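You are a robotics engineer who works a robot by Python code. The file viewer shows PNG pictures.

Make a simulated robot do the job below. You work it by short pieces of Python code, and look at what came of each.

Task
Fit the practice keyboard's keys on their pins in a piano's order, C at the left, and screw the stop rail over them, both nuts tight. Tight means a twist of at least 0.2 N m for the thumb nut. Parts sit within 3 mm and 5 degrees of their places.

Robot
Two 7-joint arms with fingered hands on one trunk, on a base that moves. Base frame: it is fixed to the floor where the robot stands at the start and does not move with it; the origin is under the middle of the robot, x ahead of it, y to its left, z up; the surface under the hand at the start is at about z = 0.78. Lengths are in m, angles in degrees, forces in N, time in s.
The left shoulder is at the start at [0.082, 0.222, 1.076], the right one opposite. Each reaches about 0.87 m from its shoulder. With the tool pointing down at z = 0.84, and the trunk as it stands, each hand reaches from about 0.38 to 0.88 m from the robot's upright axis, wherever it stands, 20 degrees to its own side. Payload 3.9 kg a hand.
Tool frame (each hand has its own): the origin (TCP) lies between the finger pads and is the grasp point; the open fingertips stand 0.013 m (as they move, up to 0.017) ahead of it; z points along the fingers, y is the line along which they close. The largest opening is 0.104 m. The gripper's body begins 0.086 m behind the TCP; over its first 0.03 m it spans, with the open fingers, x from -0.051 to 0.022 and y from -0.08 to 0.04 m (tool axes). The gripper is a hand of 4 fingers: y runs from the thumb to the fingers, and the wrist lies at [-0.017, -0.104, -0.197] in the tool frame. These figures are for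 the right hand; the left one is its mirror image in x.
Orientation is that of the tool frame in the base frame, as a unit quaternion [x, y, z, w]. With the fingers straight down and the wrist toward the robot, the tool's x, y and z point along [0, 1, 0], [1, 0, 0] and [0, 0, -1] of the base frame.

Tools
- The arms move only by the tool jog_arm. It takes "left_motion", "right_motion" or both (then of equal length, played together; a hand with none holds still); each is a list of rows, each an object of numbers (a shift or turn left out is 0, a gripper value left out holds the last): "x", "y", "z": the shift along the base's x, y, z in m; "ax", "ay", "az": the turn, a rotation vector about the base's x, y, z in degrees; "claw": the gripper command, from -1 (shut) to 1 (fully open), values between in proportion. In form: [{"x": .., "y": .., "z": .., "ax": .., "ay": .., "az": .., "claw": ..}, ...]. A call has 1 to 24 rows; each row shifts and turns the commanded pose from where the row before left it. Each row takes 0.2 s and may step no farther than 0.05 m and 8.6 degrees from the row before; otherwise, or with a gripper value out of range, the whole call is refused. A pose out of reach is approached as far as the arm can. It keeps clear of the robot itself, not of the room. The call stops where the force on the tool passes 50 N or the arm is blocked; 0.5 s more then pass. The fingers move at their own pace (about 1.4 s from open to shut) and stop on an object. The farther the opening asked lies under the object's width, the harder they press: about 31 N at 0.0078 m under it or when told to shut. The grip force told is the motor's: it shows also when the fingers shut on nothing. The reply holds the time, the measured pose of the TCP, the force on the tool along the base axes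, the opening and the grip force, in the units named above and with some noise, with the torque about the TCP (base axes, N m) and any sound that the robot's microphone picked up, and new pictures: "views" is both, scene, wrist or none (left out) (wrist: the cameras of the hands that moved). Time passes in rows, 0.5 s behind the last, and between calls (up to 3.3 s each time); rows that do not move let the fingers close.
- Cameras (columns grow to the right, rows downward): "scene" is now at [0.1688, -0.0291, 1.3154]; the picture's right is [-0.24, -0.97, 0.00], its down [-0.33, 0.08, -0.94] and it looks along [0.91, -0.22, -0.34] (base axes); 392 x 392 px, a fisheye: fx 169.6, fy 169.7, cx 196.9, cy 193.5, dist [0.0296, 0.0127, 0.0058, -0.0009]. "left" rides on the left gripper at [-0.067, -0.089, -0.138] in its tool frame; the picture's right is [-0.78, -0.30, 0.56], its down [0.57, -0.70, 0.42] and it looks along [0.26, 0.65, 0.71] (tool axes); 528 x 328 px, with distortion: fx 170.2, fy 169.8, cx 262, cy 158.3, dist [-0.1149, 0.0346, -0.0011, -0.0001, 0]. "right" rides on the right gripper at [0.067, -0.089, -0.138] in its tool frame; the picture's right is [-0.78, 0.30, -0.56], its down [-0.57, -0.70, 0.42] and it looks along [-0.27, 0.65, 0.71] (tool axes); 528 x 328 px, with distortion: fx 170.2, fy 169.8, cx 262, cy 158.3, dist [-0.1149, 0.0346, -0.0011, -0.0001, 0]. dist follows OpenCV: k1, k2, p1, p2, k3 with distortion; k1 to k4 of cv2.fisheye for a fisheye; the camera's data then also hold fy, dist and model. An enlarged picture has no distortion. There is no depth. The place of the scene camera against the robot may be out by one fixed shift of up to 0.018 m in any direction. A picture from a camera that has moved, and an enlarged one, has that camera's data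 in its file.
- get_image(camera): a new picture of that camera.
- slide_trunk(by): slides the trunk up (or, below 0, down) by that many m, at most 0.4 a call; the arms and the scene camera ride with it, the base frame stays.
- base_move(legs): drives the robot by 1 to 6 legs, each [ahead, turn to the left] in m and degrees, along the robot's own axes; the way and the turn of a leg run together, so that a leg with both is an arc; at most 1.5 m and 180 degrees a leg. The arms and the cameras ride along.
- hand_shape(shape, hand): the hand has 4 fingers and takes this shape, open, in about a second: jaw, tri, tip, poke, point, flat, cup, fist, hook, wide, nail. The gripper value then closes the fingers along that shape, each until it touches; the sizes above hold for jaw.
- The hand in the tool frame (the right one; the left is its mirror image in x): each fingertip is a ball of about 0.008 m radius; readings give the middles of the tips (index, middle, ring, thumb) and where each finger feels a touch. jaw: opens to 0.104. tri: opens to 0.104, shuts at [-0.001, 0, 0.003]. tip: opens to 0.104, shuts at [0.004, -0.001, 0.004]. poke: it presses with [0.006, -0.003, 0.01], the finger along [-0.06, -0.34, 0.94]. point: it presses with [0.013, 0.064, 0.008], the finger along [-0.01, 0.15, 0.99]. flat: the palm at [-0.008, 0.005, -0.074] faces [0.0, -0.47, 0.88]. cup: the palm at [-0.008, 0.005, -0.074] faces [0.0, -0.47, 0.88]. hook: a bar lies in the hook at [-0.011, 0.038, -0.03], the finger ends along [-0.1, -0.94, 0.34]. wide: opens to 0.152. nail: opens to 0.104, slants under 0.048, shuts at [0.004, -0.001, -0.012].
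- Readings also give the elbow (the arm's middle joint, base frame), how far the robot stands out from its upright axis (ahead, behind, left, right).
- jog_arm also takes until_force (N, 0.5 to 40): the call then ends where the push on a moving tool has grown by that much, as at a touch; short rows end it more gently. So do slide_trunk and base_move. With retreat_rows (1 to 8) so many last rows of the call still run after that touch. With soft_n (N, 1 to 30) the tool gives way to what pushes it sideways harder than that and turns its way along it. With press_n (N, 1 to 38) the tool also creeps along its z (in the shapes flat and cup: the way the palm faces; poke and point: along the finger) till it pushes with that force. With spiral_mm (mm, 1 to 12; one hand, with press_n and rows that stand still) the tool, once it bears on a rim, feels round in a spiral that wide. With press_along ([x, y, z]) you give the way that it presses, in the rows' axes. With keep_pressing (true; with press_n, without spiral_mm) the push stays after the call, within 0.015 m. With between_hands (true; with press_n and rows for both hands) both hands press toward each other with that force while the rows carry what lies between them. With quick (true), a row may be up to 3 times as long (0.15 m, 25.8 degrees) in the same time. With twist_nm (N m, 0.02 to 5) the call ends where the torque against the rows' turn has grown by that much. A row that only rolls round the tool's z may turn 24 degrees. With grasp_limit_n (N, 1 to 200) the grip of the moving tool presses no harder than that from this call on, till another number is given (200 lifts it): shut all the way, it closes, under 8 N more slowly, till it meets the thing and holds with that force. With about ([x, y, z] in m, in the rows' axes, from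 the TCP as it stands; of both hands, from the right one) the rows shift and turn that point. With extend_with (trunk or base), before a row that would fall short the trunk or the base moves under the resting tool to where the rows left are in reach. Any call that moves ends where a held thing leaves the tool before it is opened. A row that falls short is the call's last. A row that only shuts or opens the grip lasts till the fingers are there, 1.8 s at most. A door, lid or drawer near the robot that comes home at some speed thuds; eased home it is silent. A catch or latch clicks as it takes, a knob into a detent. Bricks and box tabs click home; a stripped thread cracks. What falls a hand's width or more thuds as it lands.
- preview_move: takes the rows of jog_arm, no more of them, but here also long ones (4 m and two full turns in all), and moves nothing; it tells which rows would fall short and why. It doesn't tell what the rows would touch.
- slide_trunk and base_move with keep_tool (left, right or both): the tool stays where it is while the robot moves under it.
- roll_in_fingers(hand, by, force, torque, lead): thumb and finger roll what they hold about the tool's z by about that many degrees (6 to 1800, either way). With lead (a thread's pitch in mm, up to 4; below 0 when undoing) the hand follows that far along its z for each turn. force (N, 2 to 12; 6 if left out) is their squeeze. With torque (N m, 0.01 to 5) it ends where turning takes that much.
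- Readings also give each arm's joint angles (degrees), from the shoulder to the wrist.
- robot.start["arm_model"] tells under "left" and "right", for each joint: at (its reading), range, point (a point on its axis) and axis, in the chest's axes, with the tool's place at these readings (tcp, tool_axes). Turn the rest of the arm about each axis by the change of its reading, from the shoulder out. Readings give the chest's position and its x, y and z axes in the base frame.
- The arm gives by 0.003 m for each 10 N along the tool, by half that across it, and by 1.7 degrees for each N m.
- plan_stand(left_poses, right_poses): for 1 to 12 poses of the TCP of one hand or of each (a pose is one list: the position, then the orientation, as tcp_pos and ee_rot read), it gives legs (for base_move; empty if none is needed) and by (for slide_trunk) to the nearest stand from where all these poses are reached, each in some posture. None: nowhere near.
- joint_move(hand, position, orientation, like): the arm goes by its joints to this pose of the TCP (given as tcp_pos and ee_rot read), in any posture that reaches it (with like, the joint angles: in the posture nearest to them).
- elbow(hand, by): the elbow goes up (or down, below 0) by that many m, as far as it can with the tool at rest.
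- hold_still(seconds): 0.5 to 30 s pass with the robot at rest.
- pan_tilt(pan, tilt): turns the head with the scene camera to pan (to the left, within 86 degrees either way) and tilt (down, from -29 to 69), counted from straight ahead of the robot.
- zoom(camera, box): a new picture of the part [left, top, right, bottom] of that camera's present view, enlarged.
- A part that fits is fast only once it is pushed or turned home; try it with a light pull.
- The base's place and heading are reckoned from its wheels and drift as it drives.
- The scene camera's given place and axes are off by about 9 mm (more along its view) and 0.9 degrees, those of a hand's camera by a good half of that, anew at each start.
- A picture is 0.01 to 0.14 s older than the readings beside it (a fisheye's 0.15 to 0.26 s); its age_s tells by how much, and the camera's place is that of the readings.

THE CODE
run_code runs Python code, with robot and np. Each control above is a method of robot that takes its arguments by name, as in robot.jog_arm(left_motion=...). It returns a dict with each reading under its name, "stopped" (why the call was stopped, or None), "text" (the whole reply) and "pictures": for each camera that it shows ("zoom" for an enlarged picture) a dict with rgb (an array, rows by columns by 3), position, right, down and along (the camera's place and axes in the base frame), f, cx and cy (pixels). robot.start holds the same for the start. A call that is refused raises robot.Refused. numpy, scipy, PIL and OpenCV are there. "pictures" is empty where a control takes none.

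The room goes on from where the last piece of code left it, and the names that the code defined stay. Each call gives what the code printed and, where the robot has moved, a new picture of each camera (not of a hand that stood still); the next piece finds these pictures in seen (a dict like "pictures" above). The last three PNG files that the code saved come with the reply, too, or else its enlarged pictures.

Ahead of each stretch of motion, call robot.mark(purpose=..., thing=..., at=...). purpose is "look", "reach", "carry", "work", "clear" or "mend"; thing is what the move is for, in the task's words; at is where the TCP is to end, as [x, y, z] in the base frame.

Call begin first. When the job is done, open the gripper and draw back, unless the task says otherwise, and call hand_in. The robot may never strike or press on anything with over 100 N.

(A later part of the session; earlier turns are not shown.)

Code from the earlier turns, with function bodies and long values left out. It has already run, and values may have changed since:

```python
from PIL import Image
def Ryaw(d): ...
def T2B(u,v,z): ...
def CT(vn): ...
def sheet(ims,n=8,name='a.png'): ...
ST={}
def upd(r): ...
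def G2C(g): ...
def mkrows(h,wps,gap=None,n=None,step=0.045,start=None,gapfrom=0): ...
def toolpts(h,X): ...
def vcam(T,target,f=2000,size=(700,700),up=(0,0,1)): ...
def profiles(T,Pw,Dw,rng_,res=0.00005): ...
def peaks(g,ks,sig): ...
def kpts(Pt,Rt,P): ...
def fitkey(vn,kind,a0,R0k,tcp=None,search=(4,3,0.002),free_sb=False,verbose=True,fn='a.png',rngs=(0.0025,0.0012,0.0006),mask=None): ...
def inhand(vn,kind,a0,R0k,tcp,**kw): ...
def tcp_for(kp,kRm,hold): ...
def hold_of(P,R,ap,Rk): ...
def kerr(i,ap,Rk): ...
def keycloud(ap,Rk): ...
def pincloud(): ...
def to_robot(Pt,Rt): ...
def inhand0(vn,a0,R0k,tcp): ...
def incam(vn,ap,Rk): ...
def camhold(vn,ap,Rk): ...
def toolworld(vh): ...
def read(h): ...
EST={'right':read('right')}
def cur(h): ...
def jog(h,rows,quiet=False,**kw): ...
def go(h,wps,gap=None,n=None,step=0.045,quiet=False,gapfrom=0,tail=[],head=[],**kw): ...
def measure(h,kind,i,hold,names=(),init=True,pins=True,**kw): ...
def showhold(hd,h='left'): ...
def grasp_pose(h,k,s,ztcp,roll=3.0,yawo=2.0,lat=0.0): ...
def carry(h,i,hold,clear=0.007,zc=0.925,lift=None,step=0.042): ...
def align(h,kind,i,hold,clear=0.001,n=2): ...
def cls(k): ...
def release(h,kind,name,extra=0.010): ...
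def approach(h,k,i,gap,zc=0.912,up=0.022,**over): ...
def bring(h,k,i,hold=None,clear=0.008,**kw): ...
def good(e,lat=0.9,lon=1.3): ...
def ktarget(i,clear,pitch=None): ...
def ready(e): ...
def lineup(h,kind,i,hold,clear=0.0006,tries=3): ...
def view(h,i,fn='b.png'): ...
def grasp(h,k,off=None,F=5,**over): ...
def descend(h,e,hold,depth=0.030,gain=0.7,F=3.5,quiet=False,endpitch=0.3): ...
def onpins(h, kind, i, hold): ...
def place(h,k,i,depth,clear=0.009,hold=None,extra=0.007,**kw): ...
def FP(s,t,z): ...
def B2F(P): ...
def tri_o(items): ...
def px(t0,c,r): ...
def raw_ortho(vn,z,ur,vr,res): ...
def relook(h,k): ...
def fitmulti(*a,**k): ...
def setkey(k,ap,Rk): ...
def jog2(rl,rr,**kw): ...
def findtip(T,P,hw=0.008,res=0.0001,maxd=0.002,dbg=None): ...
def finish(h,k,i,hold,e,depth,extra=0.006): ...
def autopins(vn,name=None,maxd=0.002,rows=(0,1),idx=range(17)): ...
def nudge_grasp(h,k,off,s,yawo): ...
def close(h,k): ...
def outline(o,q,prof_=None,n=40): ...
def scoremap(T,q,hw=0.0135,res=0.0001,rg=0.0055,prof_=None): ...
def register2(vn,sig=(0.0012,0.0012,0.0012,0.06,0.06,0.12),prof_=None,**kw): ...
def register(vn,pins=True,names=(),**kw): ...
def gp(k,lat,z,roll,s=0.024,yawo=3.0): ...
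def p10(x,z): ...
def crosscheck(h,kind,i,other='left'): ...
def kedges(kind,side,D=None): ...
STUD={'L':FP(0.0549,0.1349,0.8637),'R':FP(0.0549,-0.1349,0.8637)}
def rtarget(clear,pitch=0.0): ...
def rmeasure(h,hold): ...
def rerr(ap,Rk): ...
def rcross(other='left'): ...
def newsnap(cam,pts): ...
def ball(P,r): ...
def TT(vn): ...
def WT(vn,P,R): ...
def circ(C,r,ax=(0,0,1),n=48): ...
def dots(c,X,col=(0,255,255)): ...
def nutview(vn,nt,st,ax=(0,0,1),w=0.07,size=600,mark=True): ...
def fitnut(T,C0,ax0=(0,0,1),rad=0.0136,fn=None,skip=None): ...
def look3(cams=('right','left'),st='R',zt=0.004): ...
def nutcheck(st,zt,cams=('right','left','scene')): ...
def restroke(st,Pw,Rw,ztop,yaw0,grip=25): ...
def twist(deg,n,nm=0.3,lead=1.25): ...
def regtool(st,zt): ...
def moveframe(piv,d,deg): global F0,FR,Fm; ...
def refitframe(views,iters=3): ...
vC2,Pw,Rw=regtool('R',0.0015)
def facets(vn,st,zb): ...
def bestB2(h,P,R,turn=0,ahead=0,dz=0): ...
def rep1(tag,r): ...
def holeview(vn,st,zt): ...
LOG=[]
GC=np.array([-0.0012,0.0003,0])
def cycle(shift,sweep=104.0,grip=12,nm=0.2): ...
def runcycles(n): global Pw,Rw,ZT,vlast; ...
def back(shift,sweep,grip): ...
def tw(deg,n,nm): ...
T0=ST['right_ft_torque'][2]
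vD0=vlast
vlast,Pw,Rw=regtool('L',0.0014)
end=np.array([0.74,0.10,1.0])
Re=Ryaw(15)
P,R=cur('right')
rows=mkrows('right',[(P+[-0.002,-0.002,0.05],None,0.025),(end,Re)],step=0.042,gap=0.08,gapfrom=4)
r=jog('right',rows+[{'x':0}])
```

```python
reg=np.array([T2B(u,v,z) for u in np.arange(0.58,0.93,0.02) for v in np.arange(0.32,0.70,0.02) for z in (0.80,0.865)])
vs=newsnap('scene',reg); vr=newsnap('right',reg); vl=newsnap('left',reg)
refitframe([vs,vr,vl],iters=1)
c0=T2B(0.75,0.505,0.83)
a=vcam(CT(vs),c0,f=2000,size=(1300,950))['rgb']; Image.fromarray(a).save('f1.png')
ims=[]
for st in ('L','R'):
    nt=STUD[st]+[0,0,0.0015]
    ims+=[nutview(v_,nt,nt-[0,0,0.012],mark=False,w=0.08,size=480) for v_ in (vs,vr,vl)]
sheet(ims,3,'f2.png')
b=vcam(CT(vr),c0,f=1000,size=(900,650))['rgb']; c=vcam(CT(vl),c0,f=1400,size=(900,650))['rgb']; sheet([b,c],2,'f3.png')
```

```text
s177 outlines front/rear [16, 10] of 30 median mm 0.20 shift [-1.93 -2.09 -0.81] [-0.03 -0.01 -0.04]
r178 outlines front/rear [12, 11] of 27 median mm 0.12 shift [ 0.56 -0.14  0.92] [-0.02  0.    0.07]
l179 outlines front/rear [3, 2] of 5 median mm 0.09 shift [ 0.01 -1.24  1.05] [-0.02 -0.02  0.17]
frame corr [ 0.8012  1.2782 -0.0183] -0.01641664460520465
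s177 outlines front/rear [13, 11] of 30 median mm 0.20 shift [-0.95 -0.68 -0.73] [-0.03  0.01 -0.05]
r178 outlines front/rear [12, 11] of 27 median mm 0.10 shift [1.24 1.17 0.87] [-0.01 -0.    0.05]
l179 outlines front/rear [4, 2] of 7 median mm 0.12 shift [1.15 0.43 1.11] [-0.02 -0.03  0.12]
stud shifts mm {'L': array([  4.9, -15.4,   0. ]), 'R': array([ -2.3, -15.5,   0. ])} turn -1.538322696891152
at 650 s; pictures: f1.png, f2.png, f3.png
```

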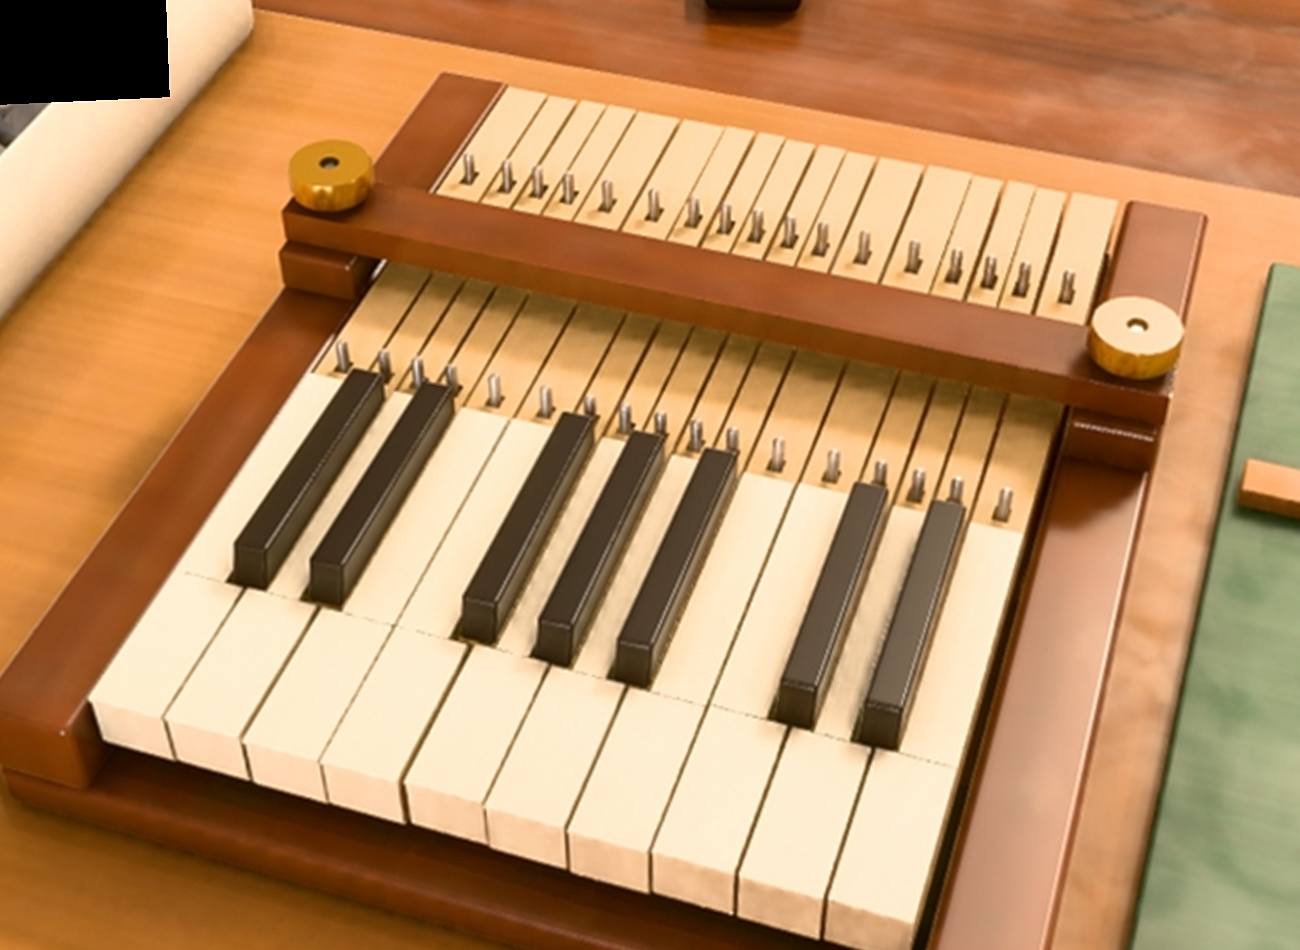

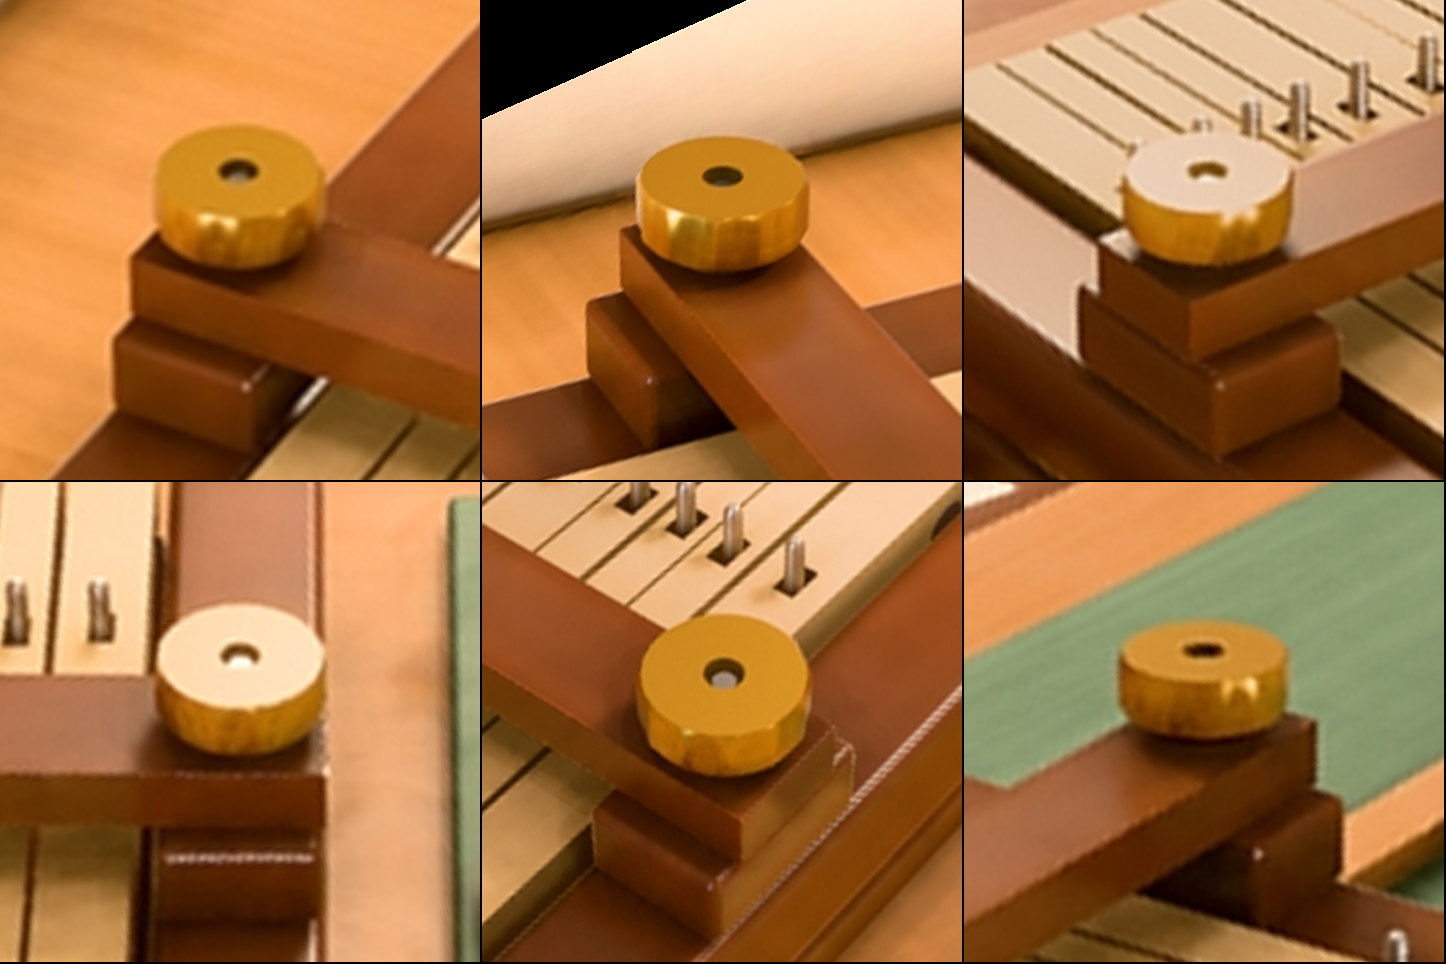

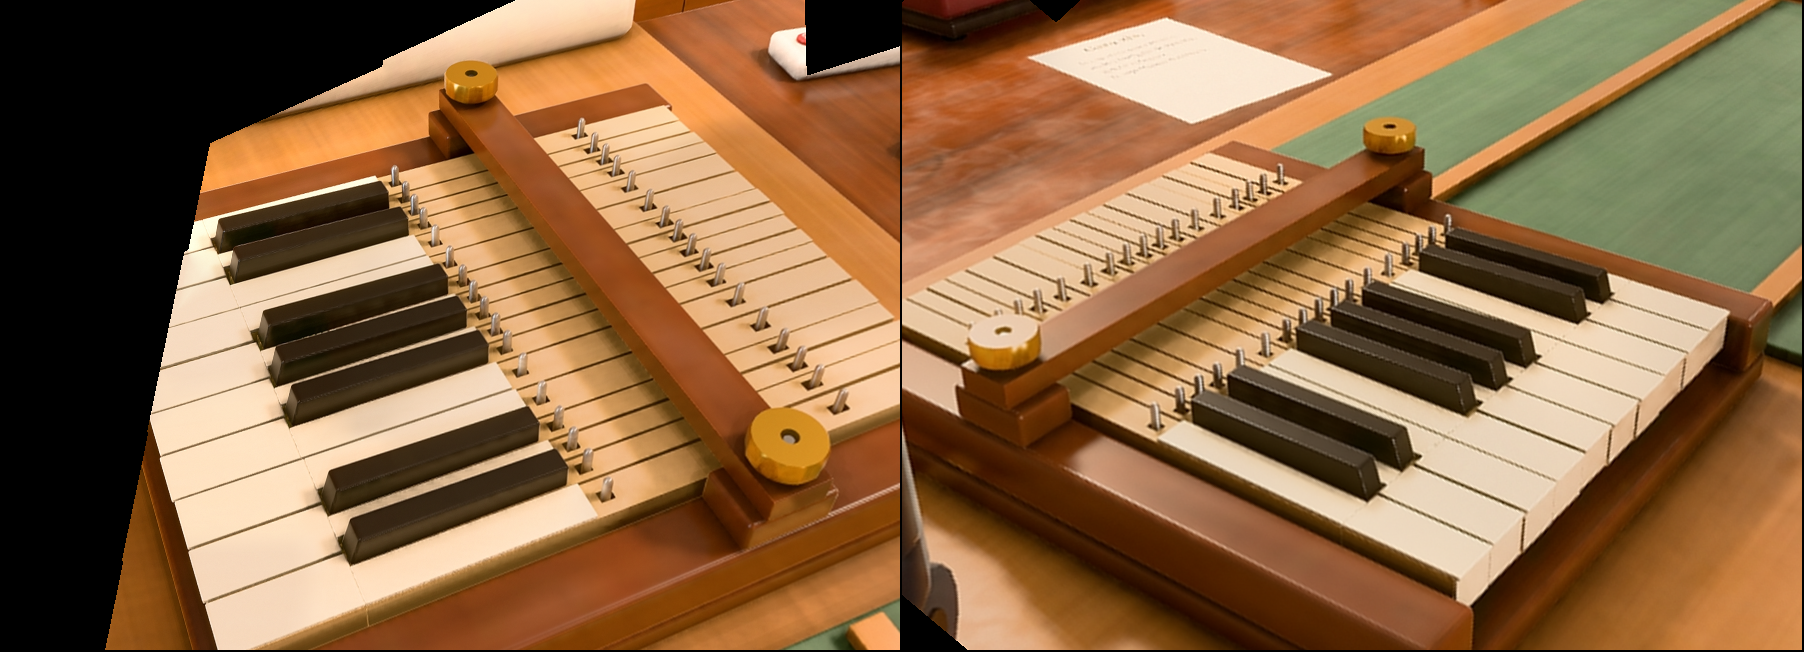

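```python
robot.mark(purpose='clear',thing='practice keyboard',at=list(map(float,read('left')[0])))
r=jog('left',[{'claw':G2C(0.08)}])
print(ST['left_finger_gap'],ST['right_finger_gap'])
```

```text
left uvz [0.5338 0.9143 1.0001] yaw -61.76 tilt [-0.19  0.31] F [-0.5, -0.2, 0.0] T [-0.01, -0.05, 0.03] gap 0.0808 grip 0.0 q [43.2, 94.3, -24.4, 83.2, 129.9, -92.4, -63.3]
clock: 651.0 | left_mean force: [0.14, 0.12, -0.02] | right_mean force: [-0.14, 0.06, -0.19] | left joints allow a turn about the tool's z of: [30.0, -220.0]
0.0808 0.0797
at 651 s; pictures: scene, left
```

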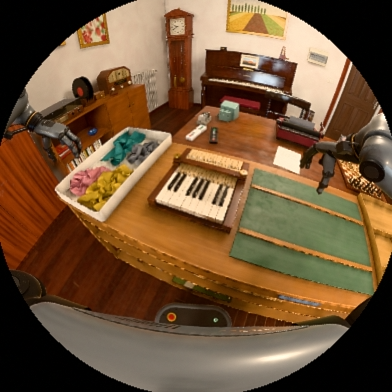

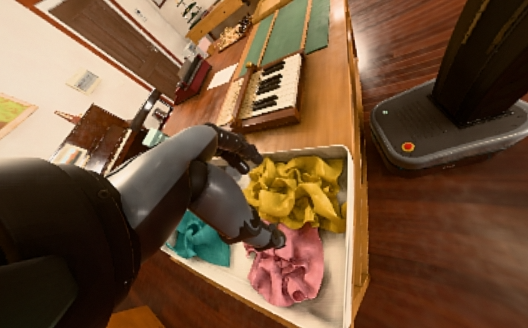

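Request:
hand_in()

```text
Handed in.
```

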